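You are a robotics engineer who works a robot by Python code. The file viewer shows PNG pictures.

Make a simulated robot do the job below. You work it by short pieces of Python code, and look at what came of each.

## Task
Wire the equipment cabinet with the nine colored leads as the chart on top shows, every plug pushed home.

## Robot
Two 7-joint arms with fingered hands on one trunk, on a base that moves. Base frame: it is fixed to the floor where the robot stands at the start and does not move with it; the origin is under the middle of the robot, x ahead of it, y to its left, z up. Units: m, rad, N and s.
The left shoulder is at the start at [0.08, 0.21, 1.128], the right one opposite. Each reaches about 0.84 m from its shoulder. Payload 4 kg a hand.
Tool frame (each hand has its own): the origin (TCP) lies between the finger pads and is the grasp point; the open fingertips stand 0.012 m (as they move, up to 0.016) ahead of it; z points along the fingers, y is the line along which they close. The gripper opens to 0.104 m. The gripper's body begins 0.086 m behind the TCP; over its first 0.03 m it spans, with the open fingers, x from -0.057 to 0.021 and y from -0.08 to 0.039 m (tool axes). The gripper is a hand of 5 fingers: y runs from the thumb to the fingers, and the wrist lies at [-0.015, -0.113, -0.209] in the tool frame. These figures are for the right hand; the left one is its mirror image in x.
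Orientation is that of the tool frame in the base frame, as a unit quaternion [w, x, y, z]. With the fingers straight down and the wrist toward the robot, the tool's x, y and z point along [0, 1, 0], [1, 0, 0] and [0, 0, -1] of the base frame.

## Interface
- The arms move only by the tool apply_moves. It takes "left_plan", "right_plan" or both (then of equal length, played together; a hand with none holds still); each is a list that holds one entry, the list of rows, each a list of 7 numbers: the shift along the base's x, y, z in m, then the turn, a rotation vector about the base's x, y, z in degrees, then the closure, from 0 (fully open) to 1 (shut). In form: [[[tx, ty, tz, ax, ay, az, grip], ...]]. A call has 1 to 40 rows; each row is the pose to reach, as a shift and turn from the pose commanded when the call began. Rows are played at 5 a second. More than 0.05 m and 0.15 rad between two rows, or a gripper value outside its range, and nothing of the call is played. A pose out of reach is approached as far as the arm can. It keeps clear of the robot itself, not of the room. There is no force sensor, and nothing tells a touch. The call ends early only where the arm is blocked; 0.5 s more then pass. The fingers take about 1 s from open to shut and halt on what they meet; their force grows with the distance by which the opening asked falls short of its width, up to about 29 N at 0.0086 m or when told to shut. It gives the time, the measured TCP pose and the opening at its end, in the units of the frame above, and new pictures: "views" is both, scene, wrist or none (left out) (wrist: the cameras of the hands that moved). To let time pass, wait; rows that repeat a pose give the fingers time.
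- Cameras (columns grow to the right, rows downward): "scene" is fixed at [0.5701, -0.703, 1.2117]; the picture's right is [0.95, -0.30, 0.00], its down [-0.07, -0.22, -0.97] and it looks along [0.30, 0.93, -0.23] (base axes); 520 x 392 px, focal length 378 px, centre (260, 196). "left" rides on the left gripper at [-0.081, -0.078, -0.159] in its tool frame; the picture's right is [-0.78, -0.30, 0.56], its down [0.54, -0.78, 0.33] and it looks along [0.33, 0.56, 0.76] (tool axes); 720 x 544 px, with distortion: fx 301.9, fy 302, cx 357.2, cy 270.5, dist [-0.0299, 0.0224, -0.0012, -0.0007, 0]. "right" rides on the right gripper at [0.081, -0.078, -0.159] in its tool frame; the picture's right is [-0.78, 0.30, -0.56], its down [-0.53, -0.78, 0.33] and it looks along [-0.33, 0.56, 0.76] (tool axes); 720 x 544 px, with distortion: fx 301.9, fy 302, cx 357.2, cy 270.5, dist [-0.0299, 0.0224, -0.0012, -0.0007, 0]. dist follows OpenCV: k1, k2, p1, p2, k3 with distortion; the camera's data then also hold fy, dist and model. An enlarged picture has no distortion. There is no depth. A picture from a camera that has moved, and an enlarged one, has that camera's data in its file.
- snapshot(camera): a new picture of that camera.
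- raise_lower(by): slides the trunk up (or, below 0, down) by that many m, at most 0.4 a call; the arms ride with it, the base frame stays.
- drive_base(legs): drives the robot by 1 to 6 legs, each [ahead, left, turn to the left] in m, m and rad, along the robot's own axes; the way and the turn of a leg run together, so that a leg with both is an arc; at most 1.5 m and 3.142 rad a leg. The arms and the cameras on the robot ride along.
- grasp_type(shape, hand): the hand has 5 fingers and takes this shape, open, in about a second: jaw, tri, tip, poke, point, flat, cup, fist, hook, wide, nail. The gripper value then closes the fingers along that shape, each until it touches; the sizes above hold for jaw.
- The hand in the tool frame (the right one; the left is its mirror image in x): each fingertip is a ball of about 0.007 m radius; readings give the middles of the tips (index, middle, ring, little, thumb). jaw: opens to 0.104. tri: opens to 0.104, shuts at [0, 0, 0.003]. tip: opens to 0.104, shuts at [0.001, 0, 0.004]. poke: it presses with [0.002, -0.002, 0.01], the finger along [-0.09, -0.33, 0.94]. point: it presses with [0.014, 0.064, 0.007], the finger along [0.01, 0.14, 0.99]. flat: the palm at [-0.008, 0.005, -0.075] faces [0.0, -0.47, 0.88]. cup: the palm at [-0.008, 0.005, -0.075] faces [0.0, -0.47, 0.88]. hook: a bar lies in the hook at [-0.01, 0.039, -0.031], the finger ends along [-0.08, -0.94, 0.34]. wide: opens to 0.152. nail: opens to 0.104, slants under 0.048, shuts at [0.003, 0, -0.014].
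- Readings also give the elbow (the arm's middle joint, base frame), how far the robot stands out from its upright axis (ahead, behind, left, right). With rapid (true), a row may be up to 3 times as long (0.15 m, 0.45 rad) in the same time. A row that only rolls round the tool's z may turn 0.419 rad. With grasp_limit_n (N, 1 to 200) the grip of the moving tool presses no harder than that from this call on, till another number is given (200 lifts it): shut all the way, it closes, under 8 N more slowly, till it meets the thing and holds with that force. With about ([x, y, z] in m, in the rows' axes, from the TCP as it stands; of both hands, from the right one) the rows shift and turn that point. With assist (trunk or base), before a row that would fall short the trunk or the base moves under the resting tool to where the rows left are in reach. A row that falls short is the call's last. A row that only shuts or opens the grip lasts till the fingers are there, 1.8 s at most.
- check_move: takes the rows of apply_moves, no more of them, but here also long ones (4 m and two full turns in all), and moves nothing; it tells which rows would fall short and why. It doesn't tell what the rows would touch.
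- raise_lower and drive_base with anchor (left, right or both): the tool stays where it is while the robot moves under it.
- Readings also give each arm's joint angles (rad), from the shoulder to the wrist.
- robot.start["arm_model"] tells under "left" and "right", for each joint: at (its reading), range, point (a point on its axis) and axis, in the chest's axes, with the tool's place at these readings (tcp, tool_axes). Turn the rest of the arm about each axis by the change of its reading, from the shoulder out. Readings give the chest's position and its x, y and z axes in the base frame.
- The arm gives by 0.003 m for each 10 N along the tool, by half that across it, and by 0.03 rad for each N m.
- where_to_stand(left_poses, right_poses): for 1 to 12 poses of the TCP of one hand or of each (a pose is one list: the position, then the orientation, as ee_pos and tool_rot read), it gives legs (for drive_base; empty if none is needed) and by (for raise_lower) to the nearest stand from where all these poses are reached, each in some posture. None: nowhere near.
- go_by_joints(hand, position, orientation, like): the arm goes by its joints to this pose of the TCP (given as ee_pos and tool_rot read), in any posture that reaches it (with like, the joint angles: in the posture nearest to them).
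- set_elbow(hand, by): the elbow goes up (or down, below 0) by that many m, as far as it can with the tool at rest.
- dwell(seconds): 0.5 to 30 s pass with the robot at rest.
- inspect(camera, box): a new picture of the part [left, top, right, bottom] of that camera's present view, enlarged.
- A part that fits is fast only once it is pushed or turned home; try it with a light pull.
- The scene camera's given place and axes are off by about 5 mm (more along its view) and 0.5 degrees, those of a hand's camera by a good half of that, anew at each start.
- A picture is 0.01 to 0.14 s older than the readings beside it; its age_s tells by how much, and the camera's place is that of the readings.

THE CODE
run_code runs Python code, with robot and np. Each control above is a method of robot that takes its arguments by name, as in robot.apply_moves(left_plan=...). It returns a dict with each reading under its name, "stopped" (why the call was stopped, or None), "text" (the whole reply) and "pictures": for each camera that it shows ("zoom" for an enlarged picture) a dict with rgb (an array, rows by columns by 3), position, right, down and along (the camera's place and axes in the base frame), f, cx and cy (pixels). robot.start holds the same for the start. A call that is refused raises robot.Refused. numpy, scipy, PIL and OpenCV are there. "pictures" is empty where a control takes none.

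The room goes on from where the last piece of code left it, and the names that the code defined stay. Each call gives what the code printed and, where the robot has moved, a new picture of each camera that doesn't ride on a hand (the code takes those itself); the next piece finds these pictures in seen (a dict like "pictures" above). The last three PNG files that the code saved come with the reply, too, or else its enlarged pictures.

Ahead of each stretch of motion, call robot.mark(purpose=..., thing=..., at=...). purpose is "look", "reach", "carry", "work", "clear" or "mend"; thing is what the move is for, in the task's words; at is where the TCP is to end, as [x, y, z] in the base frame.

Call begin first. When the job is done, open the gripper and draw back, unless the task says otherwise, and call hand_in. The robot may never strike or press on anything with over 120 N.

Request:
begin()

```text
The code runs in /workdir/runs/start0.
clock: 0.0
left_ee_pos: [0.3579, 0.3308, 1.0343]
left_tool_rot: [0.001, 0.707, 0.707, 0.0]
left_grip_width: 0.1039
left_shape: jaw
left_fingertips: [[-0.0066, 0.0587, 0.0029], [0.0111, 0.0585, 0.0044], [0.0275, 0.06, 0.0003], [0.0433, 0.0576, -0.0197], [-0.0002, -0.0592, 0.0019]]
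left_joint angles: [-1.819, -1.161, 2.52, 2.183, 1.29, -2.012, 0.426]
left_elbow: [0.1368, 0.4698, 0.9938]
right_ee_pos: [0.4923, -0.0479, 1.0108]
right_tool_rot: [0.001, 0.707, 0.707, -0.001]
right_grip_width: 0.1038
right_shape: jaw
right_fingertips: [[0.0061, 0.0584, 0.0025], [-0.0121, 0.059, 0.0027], [-0.028, 0.0591, 0.0006], [-0.0431, 0.0571, -0.0187], [-0.0002, -0.0586, 0.0014]]
right_joint angles: [-0.754, 0.993, 0.365, 1.798, -0.637, -2.012, -0.045]
right_elbow: [0.2513, -0.0378, 0.9494]
trunk travel left (down, up): [-0.503, 0.337]
robot x, y, heading: [-0.0011, 0.0015, -0.004]
stands out: [0.567, 0.27, 0.548, 0.3]
chest position: [0.0031, 0.0012, 1.1279]
chest axes: [[1.0, 0.0, -0.0021], [0.0, 1.0, -0.0015], [0.0021, 0.0015, 1.0]]
at 0 s; pictures: scene
```

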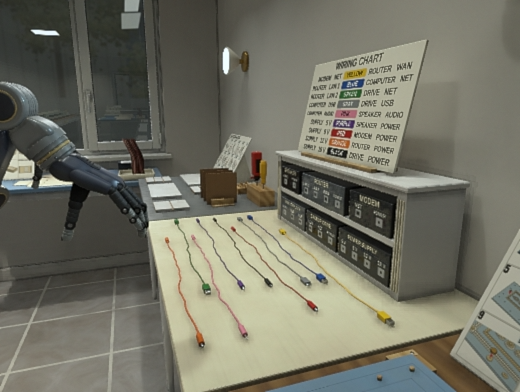

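```python
import numpy as np, cv2, json
from PIL import Image
print(robot.start.keys())
print({k:v for k,v in robot.start.items() if k not in('pictures','text')})
def save(p,name):
    Image.fromarray(p['rgb']).save(name)
r=robot.inspect(camera='scene',box=[290,30,440,180]); save(r['pictures']['zoom'],'a.png'); print(r['text'])
r=robot.inspect(camera='scene',box=[270,150,410,300]); save(r['pictures']['zoom'],'b.png')
r=robot.inspect(camera='scene',box=[150,200,410,370]); save(r['pictures']['zoom'],'c.png')
print({k:(v if k!='rgb' else v.shape) for k,v in r['pictures']['zoom'].items()})
```

```text
dict_keys(['stopped', 'text', 'clock', 'left_ee_pos', 'left_tool_rot', 'left_grip_width', 'left_shape', 'left_fingertips', 'left_joint angles', 'left_elbow', 'right_ee_pos', 'right_tool_rot', 'right_grip_width', 'right_shape', 'right_fingertips', 'right_joint angles', 'right_elbow', 'trunk travel left (down, up)', 'robot x, y, heading', 'stands out', 'chest position', 'chest axes', 'pictures', 'arm_model'])
{'stopped': None, 'clock': 0.0, 'left_ee_pos': [0.3579, 0.3308, 1.0343], 'left_tool_rot': [0.001, 0.707, 0.707, 0.0], 'left_grip_width': 0.1039, 'left_shape': 'jaw', 'left_fingertips': [[-0.0066, 0.0587, 0.0029], [0.0111, 0.0585, 0.0044], [0.0275, 0.06, 0.0003], [0.0433, 0.0576, -0.0197], [-0.0002, -0.0592, 0.0019]], 'left_joint angles': [-1.819, -1.161, 2.52, 2.183, 1.29, -2.012, 0.426], 'left_elbow': [0.1368, 0.4698, 0.9938], 'right_ee_pos': [0.4923, -0.0479, 1.0108], 'right_tool_rot': [0.001, 0.707, 0.707, -0.001], 'right_grip_width': 0.1038, 'right_shape': 'jaw', 'right_fingertips': [[0.0061, 0.0584, 0.0025], [-0.0121, 0.059, 0.0027], [-0.028, 0.0591, 0.0006], [-0.0431, 0.0571, -0.0187], [-0.0002, -0.0586, 0.0014]], 'right_joint angles': [-0.754, 0.993, 0.365, 1.798, -0.637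, -2.012, -0.045], 'right_elbow': [0.2513, -0.0378, 0.9494], 'trunk travel left (down, up)': [-0.503, 0.337], 'robot x, y, heading': [-0.0011, 0.0015, -0.004], 'stands out': [0.567, 0.27, 0.548, 0.3], 'chest position': [0.0031, 0.0012, 1.1279], 'chest axes': [[1.0, 0.0, -0.0021], [0.0, 1.0, -0.0015], [0.0021, 0.0015, 1.0]], 'arm_model': {'left': {'at': [-1.81863, -1.16099, 2.51973, 2.18393, 1.28893, -2.01236, 0.42586], 'range': [[-1.8675, 1.8675], [-1.15192, 2.16421], [-2.56563, 2.56563], [0.03491, 2.56563], [-2.86234, 2.86234], [-2.00713, 2.00713], [-3.00197, 3.00197]], 'point': [[0.0775, 0.2082, 0.0706], [0.0776, 0.2083, 0.0006], [0.098, 0.2884, -0.0351], [0.1325, 0.4719, -0.1334], [0.1594, 0.4196, -0.0549], [0.2401, 0.3435, 0.1163], [0.2826, 0.3434, 0.0606]], 'axis': [[-0.0021, -0.0015, 1.0], [-0.9694, 0.2454, -0.0017], [-0.2259, -0.8898, 0.3966], [0.7322, -0.4236, -0.5334], [-0.3956, 0.373, -0.8393], [-0.329, -0.9107, -0.2497], [-0.6062, 0.0009, 0.7953]], 'slides': [False, False, False, False, False, False, False], 'tcp': [0.3547, 0.3282, -0.0923], 'tool_axes': [[0.0005, 1.0, -0.0008], [1.0, -0.0005, 0.0055], [0.0055, -0.0008, -1.0]]}, 'right': {'at': [-0.75346, 0.99257, 0.36425, 1.79751, -0.63687, -2.01236, -0.04608], 'range': [[-1.8675, 1.8675], [-1.15192, 2.16421], [-2.56563, 2.56563], [0.03491, 2.56563], [-2.86234, 2.86234], [-2.00713, 2.00713], [-3.00197, 3.00197]], 'point': [[0.0775, -0.2118, 0.07], [0.0776, -0.2117, 0.0], [0.1327, -0.16, -0.049], [0.2489, -0.0413, -0.1791], [0.2785, -0.057, -0.0869], [0.3726, -0.0657, 0.0939], [0.4149, -0.0656, 0.0381]], 'axis': [[0.0021, 0.0015, -1.0], [0.6842, -0.7293, 0.0004], [0.6119, 0.5738, -0.5444], [0.4979, -0.8142, -0.2985], [0.4613, -0.0428, 0.8862], [-0.0365, -0.9989, -0.0293], [0.6043, 0.0013, -0.7967]], 'slides':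 [False, False, False, False, False, False, False], 'tcp': [0.4867, -0.0504, -0.115], 'tool_axes': [[-0.0003, 1.0, 0.0014], [1.0, 0.0003, 0.0032], [0.0032, 0.0014, -1.0]]}}}
2.61 times; it has an f, cx and cy of its own
{'position': array([ 0.5701, -0.703 ,  1.2117]), 'right': array([ 0.9527, -0.3039,  0.    ]), 'down': array([-0.0702, -0.22  , -0.973 ]), 'along': array([ 0.2957,  0.9269, -0.231 ]), 'f': 755.9, 'cx': 220.0, 'cy': 18.0, 'age_s': 0.079, 'rgb': (392, 520, 3)}
at 0 s; pictures: a.png, b.png, c.png
```

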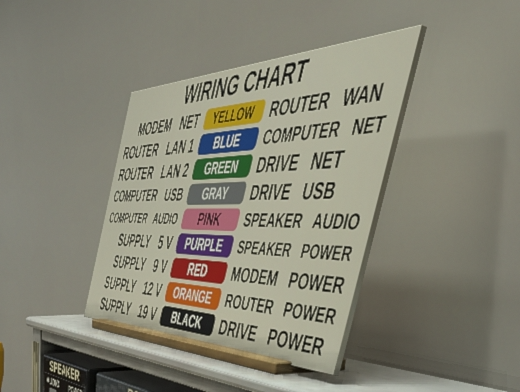

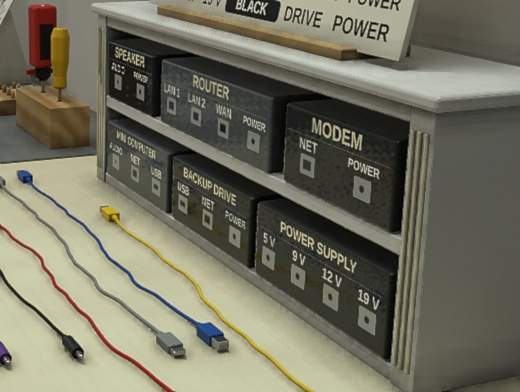

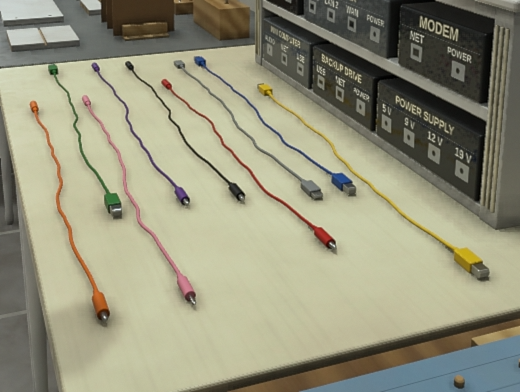

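```python
P={}
for c in ['left','right','scene']:
    r=robot.snapshot(camera=c); P[c]=r['pictures'][c]; save(P[c],c+'.png')
    print(c,{k:(v if k!='rgb' else v.shape) for k,v in P[c].items()})
```

```text
left {'position': array([0.2798, 0.2504, 1.1933]), 'right': array([-0.2959, -0.7786, -0.5534]), 'down': array([-0.7758,  0.5339, -0.3363]), 'along': array([ 0.5573,  0.3298, -0.762 ]), 'f': 301.9, 'cx': 357.2, 'cy': 270.5, 'fy': 302.0, 'dist': array([-0.0299,  0.0224, -0.0012, -0.0007,  0.    ]), 'model': 'radial', 'age_s': 0.071, 'rgb': (544, 720, 3)}
right {'position': array([0.4128, 0.0343, 1.1713]), 'right': array([ 0.2968, -0.7757,  0.557 ]), 'down': array([-0.7769, -0.5353, -0.3315]), 'along': array([ 0.5553, -0.3343, -0.7615]), 'f': 301.9, 'cx': 357.2, 'cy': 270.5, 'fy': 302.0, 'dist': array([-0.0299,  0.0224, -0.0012, -0.0007,  0.    ]), 'model': 'radial', 'age_s': 0.097, 'rgb': (544, 720, 3)}
scene {'position': array([ 0.5701, -0.703 ,  1.2117]), 'right': array([ 0.9527, -0.3039,  0.    ]), 'down': array([-0.0702, -0.22  , -0.973 ]), 'along': array([ 0.2957,  0.9269, -0.231 ]), 'f': 378.0, 'cx': 260.0, 'cy': 196.0, 'age_s': 0.079, 'rgb': (392, 520, 3)}
at 0 s; pictures: left.png, right.png, scene.png
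```

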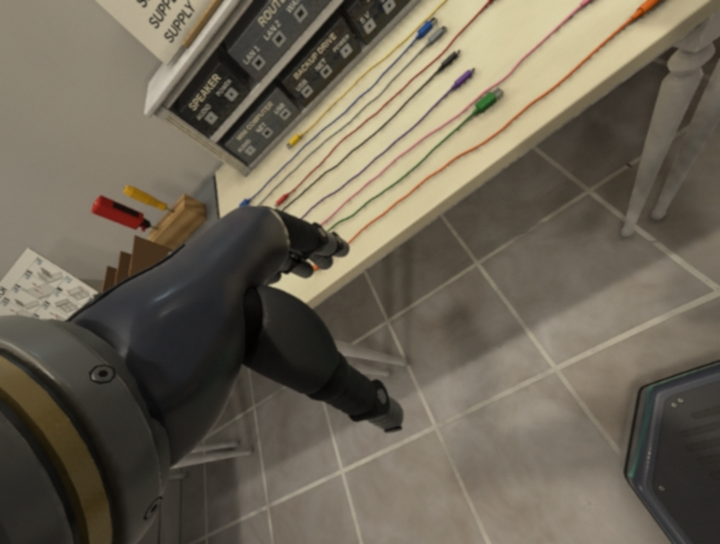

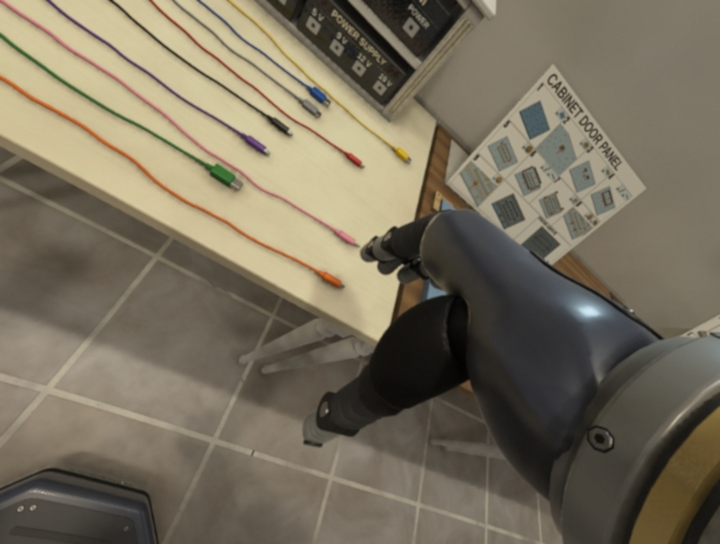

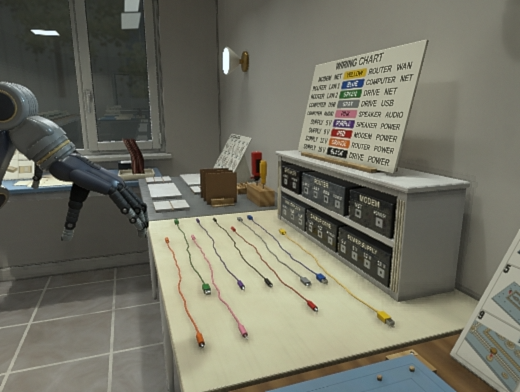

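```python
from scipy.spatial.transform import Rotation as Rot
def ray(p,u,v):
    if 'dist' in p and p.get('dist') is not None and np.any(p['dist']):
        K=np.array([[p['f'],0,p['cx']],[0,p.get('fy',p['f']),p['cy']],[0,0,1.]])
        x,y=cv2.undistortPoints(np.array([[[u,v]]],float),K,np.array(p['dist'],float))[0,0]
    else:
        x=(u-p['cx'])/p['f']; y=(v-p['cy'])/p.get('fy',p['f'])
    d=p['along']+x*p['right']+y*p['down']
    return np.array(p['position'],float), d/np.linalg.norm(d)
def proj(p,X):
    X=np.atleast_2d(X)-p['position']
    z=X@p['along']; x=X@p['right']/z; y=X@p['down']/z
    if 'dist' in p and p.get('dist') is not None:
        k1,k2,p1,p2,k3=p['dist']; r2=x*x+y*y
        s=1+k1*r2+k2*r2*r2+k3*r2**3
        x,y=x*s+2*p1*x*y+p2*(r2+2*x*x), y*s+p1*(r2+2*y*y)+2*p2*x*y
    return np.stack([p['f']*x+p['cx'],p.get('fy',p['f'])*y+p['cy']],-1)
def tri(*obs):
    A=np.zeros((3,3));b=np.zeros(3);rs=[]
    for p,u,v in obs:
        o,d=ray(p,u,v);M=np.eye(3)-np.outer(d,d);A+=M;b+=M@o;rs.append((o,M))
    X=np.linalg.solve(A,b)
    return X,[float(np.linalg.norm(M@(X-o))) for o,M in rs]
def onplane(p,u,v,axis,val):
    o,d=ray(p,u,v); t=(val-o[axis])/d[axis]; return o+t*d
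np.set_printoptions(precision=4,suppress=True,linewidth=150)
def zoom(cam,box,name=None):
    r=robot.inspect(camera=cam,box=[int(round(x)) for x in box]); z=r['pictures']['zoom']
    if name: save(z,name)
    return z
Z={}
Z['r1']=zoom('right',[190,60,430,300],'a.png')
Z['s1']=zoom('scene',[180,260,400,360],'b.png')
Z['l1']=zoom('left',[380,0,680,140],'c.png')
for k,z in Z.items(): print(k,z['rgb'].shape,z['f'],z['cx'],z['cy'],z.get('dist'))
```

```text
r1 (546, 720, 3) 682.2 466.9 479.0 None
s1 (392, 520, 3) 893.4 189.1 -71.3 None
l1 (546, 720, 3) 723.7 -55.0 669.1 None
at 0 s; pictures: a.png, b.png, c.png
```

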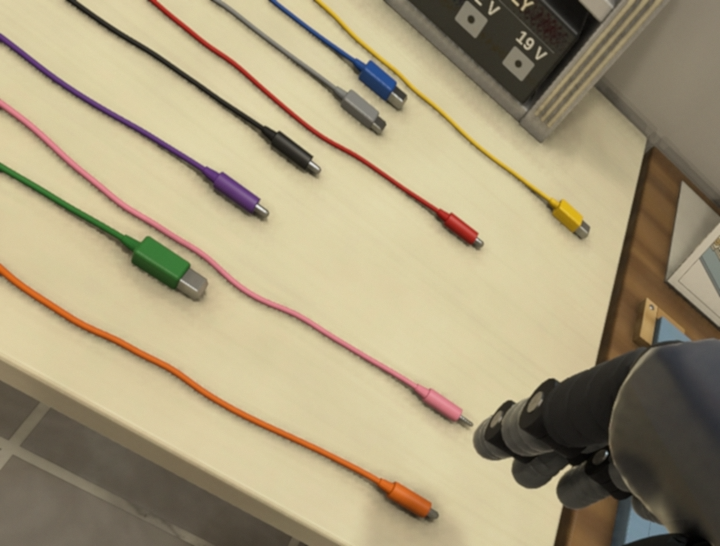

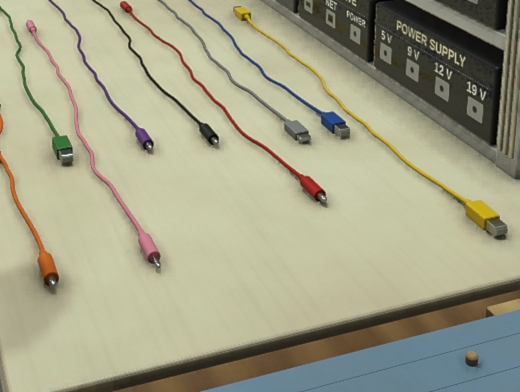

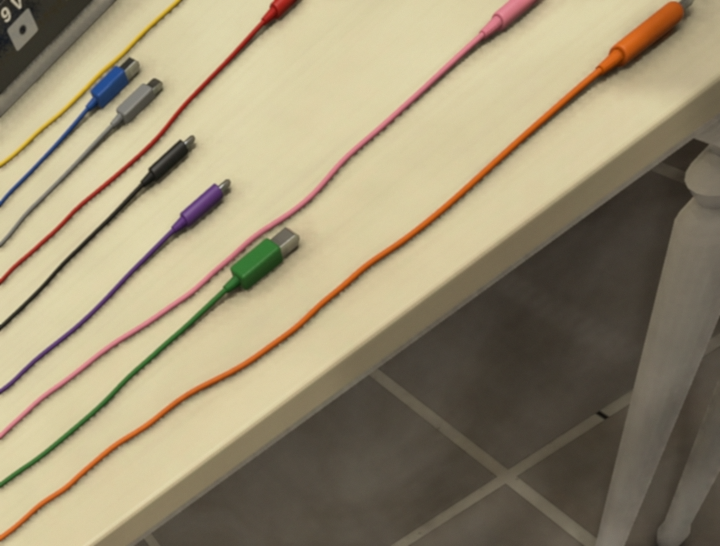

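```python
obs={'green':((161,261),(63,145),(257,263)),'purple':((236,192),(144,137),(202,205)),'black':((293,151),(208,133),(168,160)),'gray':((360,109),(296,129),(137,102)),'blue':((378,80),(333,122),(110,86)),'orange':((409,501),(48,266),(648,34))}
for k,(a,b,c) in obs.items():
    print(k,tri((Z['r1'],*a),(Z['s1'],*b),(Z['l1'],*c)), tri((Z['r1'],*a),(Z['l1'],*c))[0])
for k,(a,b) in {'pink':((442,405),(149,247)),'red':((461,229),(313,188)),'yellow':((568,215),(483,214))}.items():
    print(k,tri((Z['r1'],*a),(Z['s1'],*b)))
Z['l2']=zoom('left',[160,0,400,180],'a.png')
Z['s2']=zoom('scene',[275,160,345,250],'b.png')
Z['s3']=zoom('scene',[330,180,400,295],'c.png')
```

```text
green (array([0.6943, 0.1067, 0.8   ]), [0.006539590603789936, 0.0031536611688900546, 0.004557245946500581]) [0.6788 0.108  0.8159]
purple (array([0.7771, 0.1014, 0.7996]), [0.005631096481834498, 0.001998363859042242, 0.004783995993680632]) [0.7597 0.103  0.8149]
black (array([0.8438, 0.0923, 0.7997]), [0.004221824911365114, 0.0021528291778498397, 0.005062442900426259]) [0.8288 0.0939 0.8122]
gray (array([0.9339, 0.0744, 0.7995]), [0.004094152258187888, 0.002583089734886549, 0.005091094078437635]) [0.9149 0.0768 0.8132]
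blue (array([0.9784, 0.0776, 0.8006]), [0.0036330680548810512, 0.0036851991693950836, 0.0055419554978819755]) [0.9597 0.0799 0.8139]
orange (array([ 0.6471, -0.0957,  0.8024]), [0.005921128279483151, 0.004221899604614238, 0.002123665726974755]) [ 0.6371 -0.0898  0.8122]
pink (array([ 0.7303, -0.0896,  0.7987]), [0.0026927319455978273, 0.0026927319455977345])
red (array([ 0.8981, -0.0418,  0.7979]), [0.00027735118374982043, 0.00027735118374985345])
yellow (array([ 1.0161, -0.1283,  0.8011]), [0.0009071526927397696, 0.0009071526927395743])
at 0 s; pictures: a.png, b.png, c.png
```

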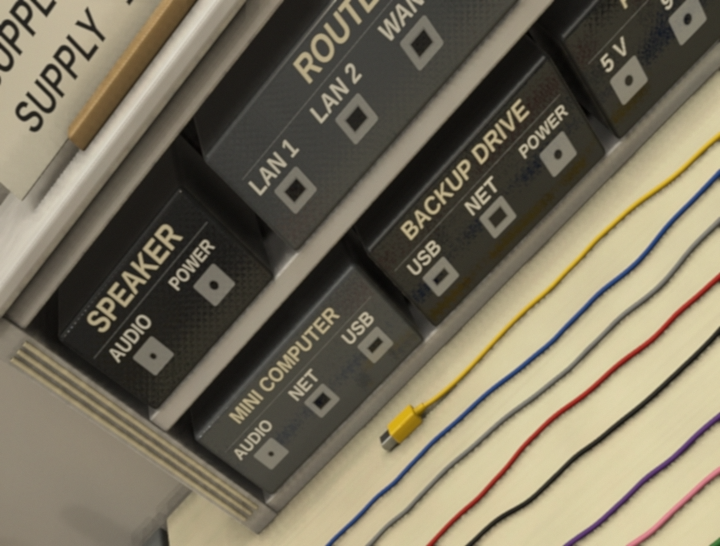

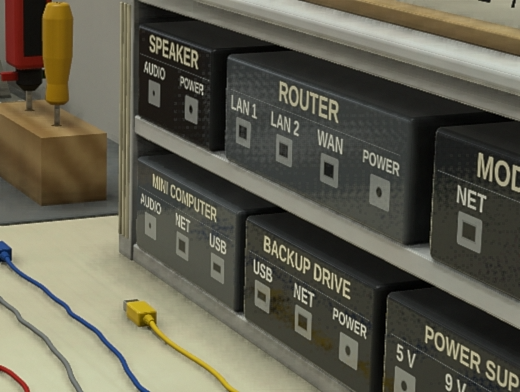

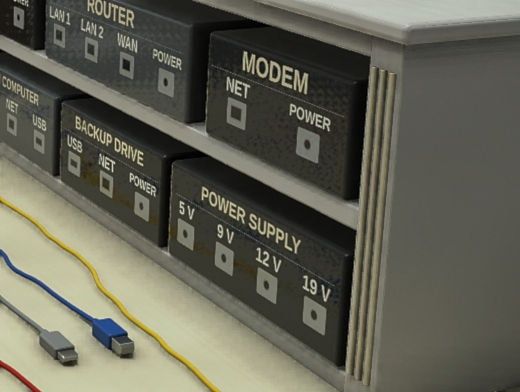

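```python
so={'sp_audio':[('l2',153,356),('s2',154,94)],'sp_power':[('l2',214,285),('s2',191,109)],'lan1':[('l2',295,190),('s2',243,132)],'lan2':[('l2',357,118),('s2',284,150),('s3',91,49)],
'wan':[('l2',423,41),('s2',329,170),('s3',127,66)],'pc_audio':[('l2',271,453),('s2',150,225)],'pc_net':[('l2',321,400),('s2',182,246)],'pc_usb':[('l2',375,345),('s2',217,268)],
'dr_usb':[('l2',440,277),('s2',262,296)],'dr_net':[('l2',498,216),('s2',303,322)],'dr_power':[('l2',558,154),('s2',348,350)],'5v':[('l2',629,80),('s3',185,234)],'9v':[('l2',688,19),('s3',224,258)],
'12v':[('r1',471,19),('s3',267,286)],'19v':[('r1',518,63),('s3',314,315)]}
for k,o in so.items():
    print(k,tri(*[(Z[a],u,v) for a,u,v in o]))
Z['l3']=zoom('left',[220,120,380,280],'a.png')
Z['s4']=zoom('scene',[155,200,295,260],'b.png')
Z['r2']=zoom('right',[290,0,470,120],'c.png')
```

```text
sp_audio (array([1.0766, 0.5686, 0.9508]), [0.008742245169225003, 0.008742245169224856])
sp_power (array([1.0775, 0.4906, 0.9523]), [0.007811839908468345, 0.007811839908468282])
lan1 (array([1.0792, 0.3948, 0.9532]), [0.007552573308414708, 0.007552573308414853])
lan2 (array([1.0794, 0.3271, 0.9517]), [0.009515801573718882, 0.0048063123104807376, 0.004715103670065007])
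wan (array([1.0804, 0.2598, 0.9522]), [0.00947005508824242, 0.004301123638339869, 0.0051879049982901815])
pc_audio (array([1.0767, 0.5723, 0.8333]), [0.007244522879646686, 0.0072445228796467875])
pc_net (array([1.0783, 0.5038, 0.8339]), [0.007530201370130267, 0.007530201370130069])
pc_usb (array([1.0794, 0.4351, 0.8345]), [0.006847947440290899, 0.006847947440290574])
dr_usb (array([1.0811, 0.3563, 0.8355]), [0.006467777310127962, 0.006467777310128034])
dr_net (array([1.0816, 0.2901, 0.8368]), [0.006281889480396843, 0.006281889480396906])
dr_power (array([1.0828, 0.2261, 0.8376]), [0.005760315017411639, 0.00576031501741134])
5v (array([1.0838, 0.1547, 0.8382]), [0.005725141916293827, 0.005725141916294026])
9v (array([1.0852, 0.0989, 0.8388]), [0.005208101534564656, 0.005208101534564664])
12v (array([1.089 , 0.0477, 0.834 ]), [0.002601214786639252, 0.0026012147866389767])
19v (array([ 1.0892, -0.0086,  0.8357]), [0.0023334650230460293, 0.002333465023046109])
at 0 s; pictures: a.png, b.png, c.png
```

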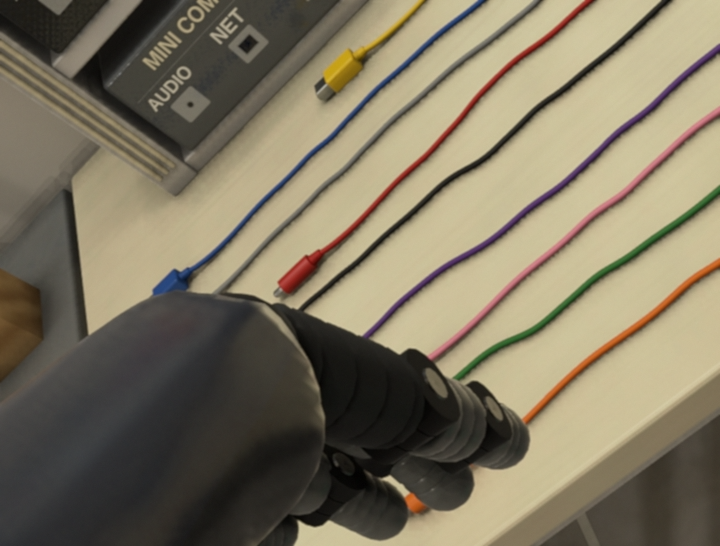

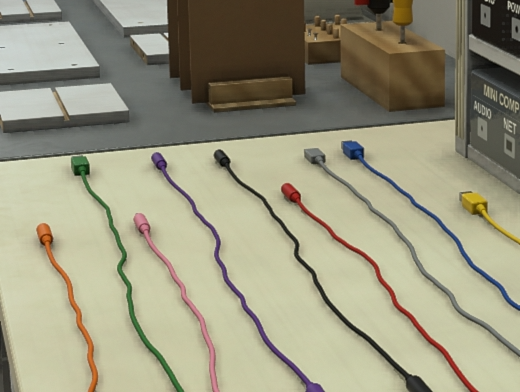

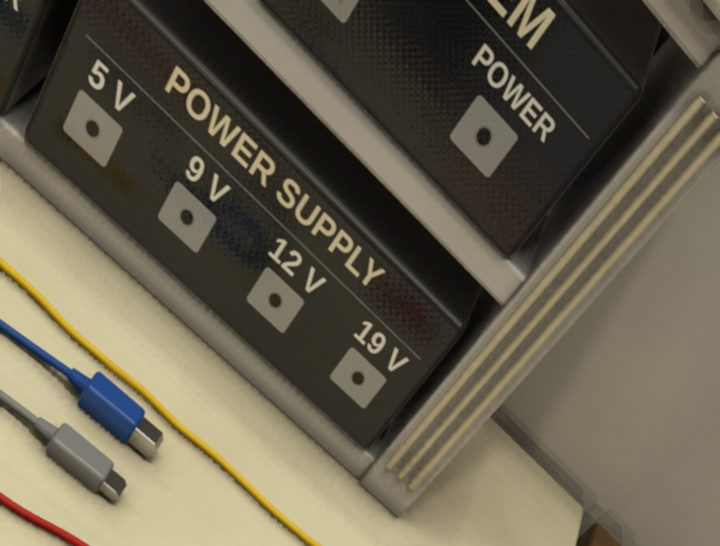

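```python
import time
L={'orange':(44,233),'green':(80,165),'pink':(142,222),'purple':(159,161),'black':(222,158),'red':(290,192),'gray':(314,155),'blue':(352,150),'yellow':(476,203)}
for k,v in L.items(): print(k,onplane(Z['s4'],*v,2,0.80))
print('red L',tri((Z['s4'],290,192),(Z['l3'],298,273)),'yel',tri((Z['s4'],476,203),(Z['l3'],343,71)))
for uv in [(148,222),(183,391),(275,210),(478,300),(462,330)]: print(uv,onplane(P['scene'],*uv,2,0.793))
for uv in [(0,145),(375,342),(436,123)]: print('r',uv,onplane(P['right'],*uv,2,0.80))
for z in (0.1,0.2,0.3):
  print('base',z,onplane(P['right'],55,470,2,z),onplane(P['right'],148,495,2,z),onplane(P['left'],640,388,2,z),onplane(P['left'],625,470,2,z))
print('legs',onplane(P['right'],243,360,2,0),onplane(P['right'],264,370,2,0),onplane(P['left'],626,234,2,0),onplane(P['left'],405,364,2,0))
for uv in [(276,152),(406,190),(469,183),(299,152),(392,172),(428,40)]: print(uv,onplane(P['scene'],*uv,0,1.07))
zoom('scene',[0,70,170,260],'a.png'); zoom('scene',[260,130,480,310],'b.png')
```

```text
orange [0.6332 0.4647 0.8   ]
green [0.6818 0.654  0.8   ]
pink [0.7166 0.4673 0.8   ]
purple [0.7581 0.6437 0.8   ]
black [0.8199 0.6347 0.8   ]
red [0.8592 0.5088 0.8   ]
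gray [0.9105 0.6167 0.8   ]
blue [0.952 0.622 0.8  ]
yellow [1.0124 0.4267 0.8   ]
red L (array([0.8688, 0.5401, 0.7938]), [0.00484644195126376, 0.004846441951263578]) yel (array([1.0248, 0.4536, 0.7952]), [0.005283573508422929, 0.005283573508423231])
(148, 222) [0.5822 0.7049 0.793 ]
(183, 391) [ 0.6075 -0.203   0.793 ]
(275, 210) [1.0889 0.7186 0.793 ]
(478, 300) [ 1.2634 -0.1228  0.793 ]
(462, 330) [ 1.1371 -0.2039  0.793 ]
r (0, 145) [0.5657 0.2648 0.8   ]
r (375, 342) [ 0.5915 -0.199   0.8   ]
r (436, 123) [ 1.246  -0.1917  0.8   ]
base 0.1 [0.2358 0.094  0.1   ] [ 0.2331 -0.115   0.1   ] [0.2581 0.0989 0.1   ] [0.1148 0.2431 0.1   ]
base 0.2 [0.2523 0.0885 0.2   ] [ 0.2499 -0.101   0.2   ] [0.2601 0.1128 0.2   ] [0.1299 0.2438 0.2   ]
base 0.3 [0.2689 0.0829 0.3   ] [ 0.2667 -0.0871  0.3   ] [0.2621 0.1266 0.3   ] [0.145  0.2444 0.3   ]
legs [ 0.6428 -0.1831  0.    ] [ 0.6434 -0.2698  0.    ] [ 0.6564 -0.1761  0.    ] [0.6159 0.7154 0.    ]
(276, 152) [1.07   0.6617 1.0407]
(406, 190) [ 1.07   -0.0916  1.0496]
(469, 183) [ 1.07   -0.2385  1.092 ]
(299, 152) [1.07   0.442  1.0653]
(392, 172) [ 1.07   -0.0436  1.078 ]
(428, 40) [ 1.07   -0.1132  1.3257]
at 0 s; pictures: a.png, b.png
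```

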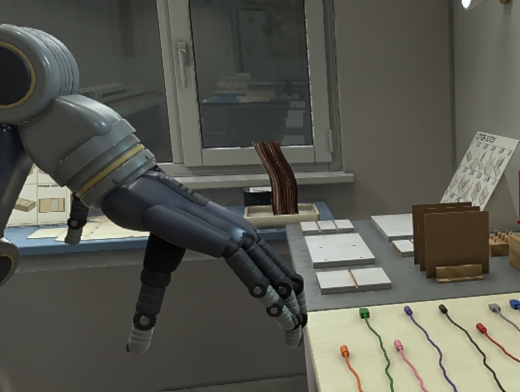

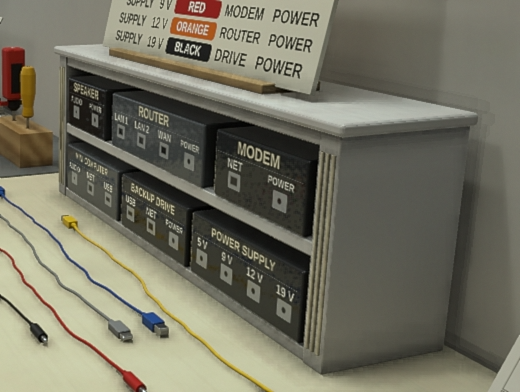

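```python
from scipy.optimize import least_squares
AM=robot.start['arm_model']
def rotm(ax,a):
    ax=np.asarray(ax,float); ax=ax/np.linalg.norm(ax)
    K=np.array([[0,-ax[2],ax[1]],[ax[2],0,-ax[0]],[-ax[1],ax[0],0]])
    return np.eye(3)+np.sin(a)*K+(1-np.cos(a))*K@K
def fk(h,q,full=False):
    m=AM[h]; R=np.eye(3); t=np.zeros(3); pts=[]; axs=[]
    for i in range(7):
        p=np.array(m['point'][i]); a=np.array(m['axis'][i])
        pts.append(R@p+t); axs.append(R@a)
        Ri=rotm(a,q[i]-m['at'][i]); ti=p-Ri@p
        t=R@ti+t; R=R@Ri
    T=R@np.array(m['tcp'])+t; RT=R@np.array(m['tool_axes']).T
    return (T,RT,np.array(pts),np.array(axs)) if full else (T,RT)
def ik(h,pos,R,q0,iters=60,wn=0.05):
    m=AM[h]; lo,hi=np.array(m['range']).T; q=np.clip(np.array(q0,float),lo,hi)
    for it in range(iters):
        T,RT,pts,axs=fk(h,q,True)
        e=np.r_[pos-T,0.3*Rot.from_matrix(R@RT.T).as_rotvec()]
        J=np.vstack([np.cross(axs,T-pts).T,0.3*axs.T])
        Jp=J.T@np.linalg.inv(J@J.T+1e-4*np.eye(6))
        s=(q-(lo+hi)/2)/((hi-lo)/2)
        dq=Jp@e+(np.eye(7)-Jp@J)@(-wn*s**5*(it<iters-10)*3)
        n=np.abs(dq).max()
        if n>0.3: dq*=0.3/n
        q=np.clip(q+dq,lo,hi)
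    T,RT,pts,axs=fk(h,q,True)
    err=np.linalg.norm(np.r_[pos-T,0.3*Rot.from_matrix(R@RT.T).as_rotvec()])
    return q,err,pts
def toolR(h,yaw,phi,opt='A'):
    # plug axis heading yaw(deg), fingers tilted phi(deg) below horizontal
    yaw,phi=np.radians([yaw,phi]); a=np.array([np.cos(yaw),np.sin(yaw),0]); up=np.array([0,0,1.])
    z=np.cos(phi)*a-np.sin(phi)*up; x=np.sin(phi)*a+np.cos(phi)*up
    if (h=='left')!=(opt=='B'): x=-x
    return np.stack([x,np.cross(z,x),z],1)
for h in AM:
    T,RT,pts,axs=fk(h,AM[h]['at'],True); print(h,(pts-T)@RT, axs[6]@RT)
    print(np.linalg.norm(pts[3]-pts[1]),np.linalg.norm(pts[5]-pts[3]))
q0=np.array(AM['right']['at'])
for opt in 'AB':
  for yaw in (0,90,-90):
    for dy in (-0.4,-0.2,0.0,0.2):
      out=[]
      for dx in (0.3,0.45,0.6,0.7):
        best=None
        for qs in (q0,np.array([0.3,0.6,0,1.5,0,-1,0]),np.array([0,0.8,0.5,1.5,-1,-1,1.5]),np.array([0,0.8,0.5,1.5,1,1,-1.5])):
            q,e,pts=ik('right',np.array([dx,dy,-0.33]),toolR('right',yaw,50,opt),qs)
            lo,hi=np.array(AM['right']['range']).T
            mar=np.min(np.minimum(q-lo,hi-q))
            if best is None or (e>0.003,-mar)<(best[0]>0.003,-best[1]): best=(e,mar)
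        out.append('%.3f/%.2f'%best)
      print(opt,yaw,dy,out)
```

```text
left [[-0.1203 -0.2762 -0.1643]
 [-0.1201 -0.2765 -0.0943]
 [-0.04   -0.2564 -0.0586]
 [ 0.1436 -0.2225  0.0398]
 [ 0.0913 -0.1951 -0.0385]
 [ 0.0151 -0.1135 -0.2092]
 [ 0.015  -0.0713 -0.1533]] [-0.     -0.6018 -0.7986]
0.3007573274252848 0.3006898900861151
right [[-0.161  -0.4087 -0.1865]
 [-0.161  -0.4088 -0.1165]
 [-0.1094 -0.3538 -0.0673]
 [ 0.0091 -0.238   0.0634]
 [-0.0065 -0.2081 -0.0288]
 [-0.015  -0.1134 -0.2093]
 [-0.015  -0.0713 -0.1534]] [0.     0.6018 0.7986]
0.3007601369862702 0.3007092449526619
A 0 -0.4 ['0.000/0.27', '0.000/0.60', '0.000/1.11', '0.000/0.92']
A 0 -0.2 ['0.000/0.35', '0.000/0.38', '0.000/0.89', '0.000/0.86']
A 0 0.0 ['0.044/0.00', '0.000/0.32', '0.000/0.67', '0.053/0.00']
A 0 0.2 ['0.000/0.15', '0.000/0.00', '0.296/0.00', '0.436/0.00']
A 90 -0.4 ['0.010/0.00', '0.000/0.32', '0.000/0.58', '0.249/0.00']
A 90 -0.2 ['0.000/0.41', '0.000/0.50', '0.000/0.71', '0.000/0.61']
A 90 0.0 ['0.000/0.31', '0.000/0.69', '0.000/0.98', '0.000/0.72']
A 90 0.2 ['0.000/0.75', '0.000/1.05', '0.000/0.89', '0.032/0.00']
A -90 -0.4 ['0.000/0.53', '0.000/0.34', '0.192/0.00', '0.382/0.00']
A -90 -0.2 ['0.000/0.36', '0.000/0.13', '0.227/0.00', '0.784/0.60']
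A -90 0.0 ['0.000/0.07', '0.284/0.00', '0.382/0.00', '0.509/0.00']
A -90 0.2 ['0.432/0.00', '0.475/0.00', '0.587/0.00', '0.677/0.00']
B 0 -0.4 ['0.000/0.31', '0.000/0.30', '0.000/0.62', '0.064/0.00']
B 0 -0.2 ['0.000/0.29', '0.000/0.43', '0.000/0.76', '0.000/0.79']
B 0 0.0 ['0.000/0.28', '0.000/0.65', '0.000/1.01', '0.000/0.79']
B 0 0.2 ['0.000/0.81', '0.000/1.02', '0.000/0.86', '0.051/0.00']
B 90 -0.4 ['0.000/0.15', '0.272/0.00', '0.483/0.00', '0.632/0.00']
B 90 -0.2 ['0.000/0.23', '0.000/0.02', '0.301/0.00', '0.515/0.00']
B 90 0.0 ['0.000/0.27', '0.000/0.20', '0.279/0.00', '0.497/0.00']
B 90 0.2 ['0.000/0.35', '0.000/0.27', '0.417/0.00', '0.577/0.00']
B -90 -0.4 ['0.000/0.25', '0.000/0.65', '0.000/1.01', '0.000/0.76']
B -90 -0.2 ['0.000/0.36', '0.000/0.50', '0.000/0.77', '0.000/0.66']
B -90 0.0 ['0.005/0.00', '0.000/0.37', '0.000/0.62', '0.222/0.00']
B -90 0.2 ['0.000/0.22', '0.133/0.00', '0.355/0.00', '0.529/0.00']
at 0 s; pictures: none, as the robot has not moved
```

```python
robot.mark(purpose='reach',thing='first lead plug',at=[0.93,0.60,0.87])
r=robot.grasp_type(shape='tip',hand='right'); print(r['text'])
zoom('scene',[0,70,170,260],'a.png'); save(robot.snapshot(camera='right')['pictures']['right'],'b.png')
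```

```text
clock: 0.9
left_ee_pos: [0.3577, 0.3312, 1.0344]
left_tool_rot: [0.001, 0.707, 0.707, -0.002]
left_grip_width: 0.1039
left_shape: jaw
left_fingertips: [[-0.0066, 0.0587, 0.0029], [0.0111, 0.0585, 0.0044], [0.0275, 0.06, 0.0003], [0.0433, 0.0576, -0.0197], [-0.0002, -0.0592, 0.0019]]
left_joint angles: [-1.819, -1.162, 2.52, 2.182, 1.29, -2.012, 0.424]
left_elbow: [0.1331, 0.4746, 0.9942]
right_ee_pos: [0.4903, -0.0472, 1.0109]
right_tool_rot: [0.001, 0.707, 0.707, -0.002]
right_grip_width: 0.1031
right_shape: tip
right_fingertips: [[0.0009, 0.0572, 0.0027], [-0.0087, -0.004, -0.042], [-0.0247, -0.0084, -0.0502], [-0.0375, -0.0091, -0.057], [-0.0002, -0.0586, 0.0014]]
right_joint angles: [-0.754, 0.995, 0.363, 1.796, -0.639, -2.014, -0.045]
right_elbow: [0.2513, -0.0378, 0.9494]
trunk travel left (down, up): [-0.503, 0.337]
robot x, y, heading: [-0.0011, 0.0015, -0.004]
stands out: [0.558, 0.27, 0.548, 0.3]
chest position: [0.003, 0.0012, 1.1279]
chest axes: [[1.0, 0.0, -0.002], [0.0, 1.0, -0.0015], [0.002, 0.0015, 1.0]]
at 1 s; pictures: scene, a.png, b.png
```

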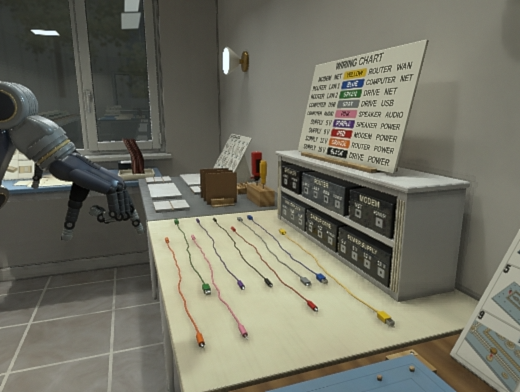

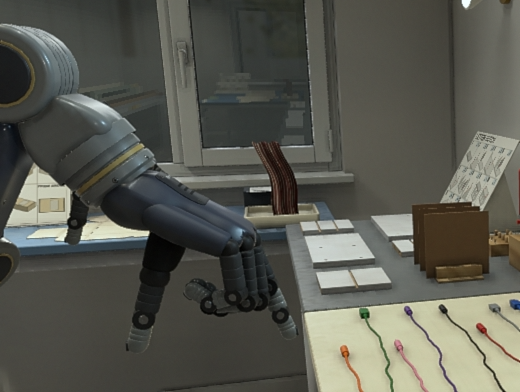

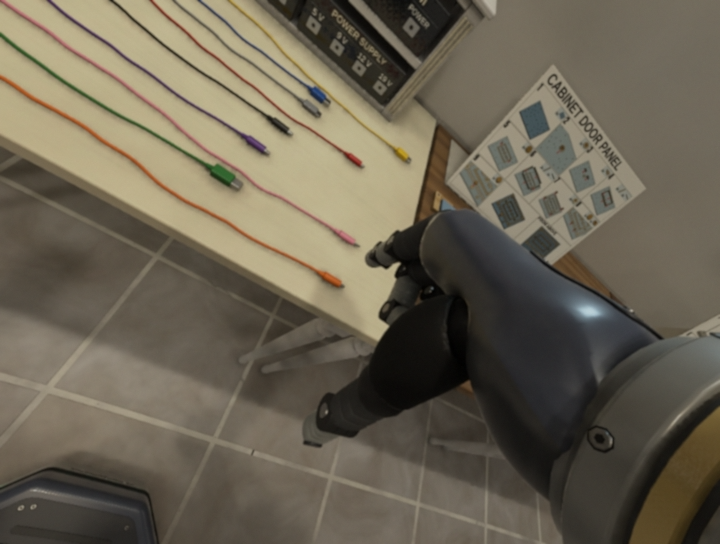

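```python
for uv in [(0,198),(60,195),(95,190)]: print('blue table',onplane(P['scene'],*uv,2,0.8))
for uv in [(100,160),(170,158)]: print('sill',onplane(P['scene'],*uv,2,0.9))
print('floor/wall',onplane(P['scene'],60,275,2,0.0))
for uv in [(203,203),(236,203),(146,212),(140,180)]: print('gray table',onplane(P['scene'],*uv,2,0.8))
def quat(R):
    q=Rot.from_matrix(R).as_quat(); return [q[3],q[0],q[1],q[2]]
def Rq(q): return Rot.from_quat([q[1],q[2],q[3],q[0]]).as_matrix()
def pose(p,R): return [float(x) for x in list(p)+quat(R)]
r=robot.where_to_stand(right_poses=[pose([1.012,0.427,0.81],toolR('right',90,53)),pose([1.06,0.26,0.955],toolR('right',0,53))]); print(r['text'])
def simpath(h,base,poses,q,chestz=1.128):
    out=[]
    for p,R in poses:
        q,e,pts=ik(h,np.array(p)-[base[0]+0.003,base[1],chestz],R,q)
        lo,hi=np.array(AM[h]['range']).T
        print(np.array(p),'err %.4f'%e,'margin %.2f'%np.min(np.minimum(q-lo,hi-q)),q.round(2),'elbow',pts[3]+[base[0],base[1],chestz])
    return q
for base in [(0.30,0.52),(0.33,0.52)]:
    simpath('right',base,[([0.97,0.40,0.92],toolR('right',90,53)),([1.012,0.427,0.81],toolR('right',90,53)),([0.98,0.34,0.92],toolR('right',45,53)),([1.06,0.26,0.955],toolR('right',0,53))],q0)
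print(proj(P['scene'],P['right']['position']))
z=zoom('scene',[40,150,150,245],'a.png')
```

```text
blue table [-0.0575  1.2754  0.8   ]
blue table [0.1949 1.2584 0.8   ]
blue table [0.3427 1.3274 0.8   ]
sill [0.3428 1.7226 0.9   ]
sill [0.7478 1.6874 0.9   ]
floor/wall [-0.0521  2.203   0.    ]
gray table [0.8193 0.8985 0.8   ]
gray table [0.9568 0.8546 0.8   ]
gray table [0.5783 0.8235 0.8   ]
gray table [0.5619 1.5369 0.8   ]
legs: [[0.525, 0.225, 0.0]]
by: 0.0
[0.97 0.4  0.92] err 0.0000 margin 0.52 [-0.33  1.05  0.86  1.16  0.02 -1.49 -0.17] elbow [0.6133 0.4062 0.9688]
[1.012 0.427 0.81 ] err 0.0000 margin 0.73 [-0.26  1.    0.86  0.76  0.09 -1.11 -0.27] elbow [0.6115 0.387  0.9561]
[0.98 0.34 0.92] err 0.0000 margin 0.85 [-0.6   0.95  0.94  1.44 -0.51 -1.15  0.54] elbow [0.565  0.4561 0.9449]
[1.06  0.26  0.955] err 0.0000 margin 0.70 [-0.38  1.28  0.8   0.74 -1.4  -1.17  1.71] elbow [0.6355 0.427  1.0287]
[0.97 0.4  0.92] err 0.0000 margin 0.44 [-0.39  0.98  0.87  1.31  0.04 -1.56 -0.16] elbow [0.6271 0.4144 0.9518]
[1.012 0.427 0.81 ] err 0.0000 margin 0.81 [-0.34  0.91  0.87  0.96  0.13 -1.19 -0.25] elbow [0.6181 0.3997 0.9336]
[0.98 0.34 0.92] err 0.0000 margin 0.80 [-0.67  0.9   0.97  1.57 -0.48 -1.21  0.52] elbow [0.5763 0.462  0.9321]
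[1.06  0.26  0.955] err 0.0000 margin 0.84 [-0.48  1.22  0.87  0.95 -1.4  -1.17  1.6 ] elbow [0.6462 0.4511 1.0135]
[[ 41.2769 130.5721]]
at 1 s; pictures: scene, a.png
```

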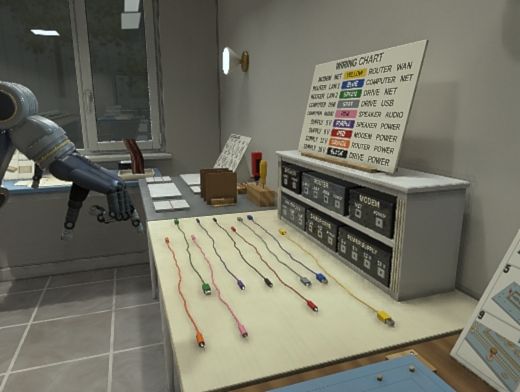

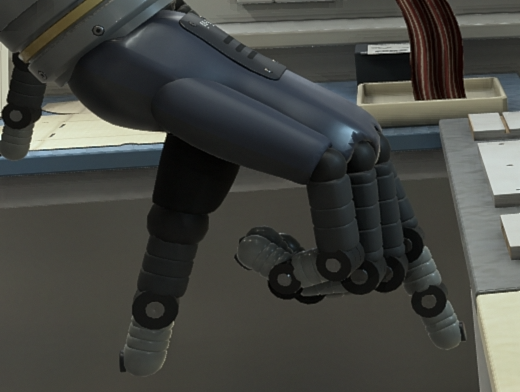

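```python
from scipy.interpolate import PchipInterpolator, CubicSpline
from scipy.spatial.transform import RotationSpline
S={'last':r if 'right_ee_pos' in r else None}
CMD={h:{'p':np.array(robot.start[h+'_ee_pos'],float),'R':Rq([0,2**-.5,2**-.5,0]),'g':0.0,'n':1} for h in('left','right')}
LOG=[]
def upd(r,reset=False,h=None):
    S['last']=r
    for hh in ('left','right'):
        c=CMD[hh]; p=np.array(r[hh+'_ee_pos']); R=Rq(r[hh+'_tool_rot'])
        if reset and (h is None or h==hh): c['p']=p.copy(); c['R']=R; c['n']=1
def brief(r,h):
    c=CMD[h]; p=np.array(r[h+'_ee_pos']); R=Rq(r[h+'_tool_rot'])
    print(h,'t',r['clock'],'stopped',r['stopped'],'pos',p,'pos-cmd mm',((p-c['p'])*1e3).round(1),'rot deg',np.degrees(Rot.from_matrix(R@c['R'].T).as_rotvec()).round(2),'w',r[h+'_grip_width'])
    f=r[h+'_fingertips']; print('   tips',f[0],f[4],'q',r[h+'_joint angles'],'elbow',r[h+'_elbow'],'chest',r['chest position'])
    for l in r['text'].split('\n'):
        if not any(l.startswith(k) for k in('clock','left_','right_','trunk travel','robot x','stands out','chest')): print('   >',l)
def rows_for(h,wps,v=0.035,w=0.12,n=None,ease=True):
    # wps: list of (pos,R,grip); smooth path from the commanded pose through them
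    c=CMD[h]; ps=[c['p']]+[np.array(a[0],float) for a in wps]; Rs=[c['R']]+[a[1] for a in wps]; gs=[c['g']]+[a[2] for a in wps]
    d=[max(np.linalg.norm(ps[i+1]-ps[i])/v,Rot.from_matrix(Rs[i+1]@Rs[i].T).magnitude()/w,0.3) for i in range(len(wps))]
    t=np.r_[0,np.cumsum(d)]
    P_=PchipInterpolator(t,np.array(ps)); G_=PchipInterpolator(t,gs)
    rv=np.array([Rot.from_matrix(R@Rs[0].T).as_rotvec() for R in Rs]); RV=PchipInterpolator(t,rv)
    N=n or max(1,int(np.ceil(t[-1]+(1.5 if ease and t[-1]>2 else 0))))
    while True:
        u=np.arange(1,N+1)/N
        if ease and N>3:
            a=min(0.5,2.0/N); vm=1/(1-a)
            u=np.where(u<a,vm*u*u/(2*a),np.where(u>1-a,1-vm*(1-u)**2/(2*a),vm*(u-a/2)))
        tt=u*t[-1]; pp=P_(tt)-ps[0]; rr=RV(tt); gg=np.clip(G_(tt),0,1)
        dp=np.linalg.norm(np.diff(np.vstack([np.zeros(3),pp]),axis=0),axis=1).max()
        R_=Rot.from_rotvec(np.vstack([np.zeros(3),rr])); dr=(R_[1:]*R_[:-1].inv()).magnitude().max()
        if dp<0.049 and dr<0.147: break
        N+=1
    return [[float(x) for x in list(pp[i])+list(np.degrees(rr[i]))+[gg[i]]] for i in range(N)]
def play(plans,views='none',quiet=False,**kw):
    N=max(len(v) for v in plans.values())
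    args={h+'_plan':[v+[v[-1]]*(N-len(v))] for h,v in plans.items()}
    if views!='none': args['views']=views
    r=robot.apply_moves(**args,**kw)
    for h,v in plans.items():
        c=CMD[h]; c['p']=c['p']+np.array(v[-1][:3]); c['R']=Rot.from_rotvec(np.radians(v[-1][3:6])).as_matrix()@c['R']; c['g']=v[-1][6]
    upd(r); LOG.append((r['clock'],{h:(CMD[h]['p'].copy(),CMD[h]['R'].copy(),np.array(r[h+'_ee_pos']),Rq(r[h+'_tool_rot'])) for h in CMD}))
    if not quiet:
        for h in plans: brief(r,h)
    return r
def move(h,wps,v=0.035,w=0.12,n=None,ease=True,**kw):
    return play({h:rows_for(h,wps,v,w,n,ease)},**kw)
def check(h,wps,v=0.035,w=0.12):
    r=robot.check_move(**{h+'_plan':[rows_for(h,wps,v,w)]}); print(r['text']); return r
def gfor(w): return float(np.clip(1-w/0.104,0,1))
def drive(x,y,th=0.0,**kw):
    bx,by,bt=S['last']['robot x, y, heading']; dx,dy=x-bx,y-by
    leg=[float(np.cos(bt)*dx+np.sin(bt)*dy),float(-np.sin(bt)*dx+np.cos(bt)*dy),float(th-bt) if abs(th-bt)>0.02 else 0.0]
    r=robot.drive_base(legs=[leg],**kw); upd(r,reset=True); print('base',r['robot x, y, heading'],r['stopped'],r['chest position'],r['chest axes']); return r
S['last']=robot.start
robot.mark(purpose='reach',thing='yellow lead, left plug',at=[1.0,0.41,0.87])
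r=drive(0.32,0.52); print(r['text'])
check('right',[([0.995,0.41,0.87],toolR('right',90,53),gfor(0.032))])
```

```text
base [0.3202, 0.526, -0.015] None [0.3231, 0.5245, 1.1275] [[0.9999, -0.012, -0.0016], [0.012, 0.9999, -0.0004], [0.0016, 0.0004, 1.0]]
clock: 4.5
left_ee_pos: [0.6829, 0.8498, 1.0342]
left_tool_rot: [0.002, 0.711, 0.703, 0.0]
left_grip_width: 0.1039
left_shape: jaw
left_fingertips: [[-0.0066, 0.0587, 0.0029], [0.0111, 0.0585, 0.0044], [0.0275, 0.06, 0.0003], [0.0433, 0.0576, -0.0197], [-0.0002, -0.0592, 0.0019]]
left_joint angles: [-1.82, -1.162, 2.52, 2.185, 1.292, -2.014, 0.428]
left_elbow: [0.4609, 0.996, 0.9905]
right_ee_pos: [0.8105, 0.4687, 1.0112]
right_tool_rot: [0.0, 0.712, 0.703, -0.001]
right_grip_width: 0.1039
right_shape: tip
right_fingertips: [[0.0012, 0.0584, 0.0024], [-0.0087, -0.0041, -0.0462], [-0.0249, -0.0071, -0.0545], [-0.0349, -0.0074, -0.0619], [-0.0005, -0.0596, 0.0024]]
right_joint angles: [-0.75, 0.993, 0.365, 1.798, -0.637, -2.014, -0.049]
right_elbow: [0.57, 0.4769, 0.9464]
trunk travel left (down, up): [-0.503, 0.337]
robot x, y, heading: [0.3202, 0.526, -0.015]
stands out: [0.558, 0.27, 0.547, 0.301]
chest position: [0.3231, 0.5245, 1.1275]
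chest axes: [[0.9999, -0.012, -0.0016], [0.012, 0.9999, -0.0004], [0.0016, 0.0004, 1.0]]
every row is in reach
right fingertips at the last pose, as now bent (base frame): [[1.053, 0.413, 0.87], [0.991, 0.375, 0.903], [0.988, 0.358, 0.899], [0.987, 0.345, 0.898], [0.935, 0.412, 0.869]]
at 4 s; pictures: scene
```

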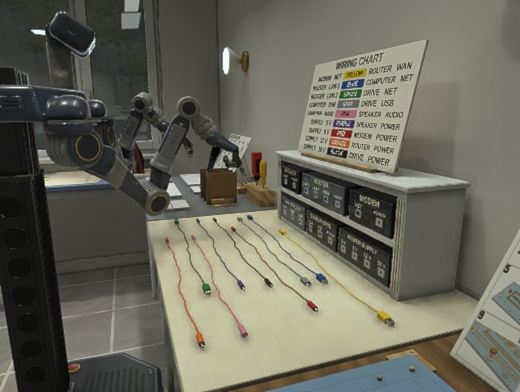

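```python
SN=[]  # snapshots for calibration
def snap(h,name=None):
    p=robot.snapshot(camera=h)['pictures'][h]; 
    if name: save(p,name)
    return p
A1={'right':snap('right','a.png'),'left':snap('left','b.png')}
A1['rz']=zoom('right',[130,0,430,225],'c.png')
```

```text
at 4 s; pictures: a.png, b.png, c.png
```

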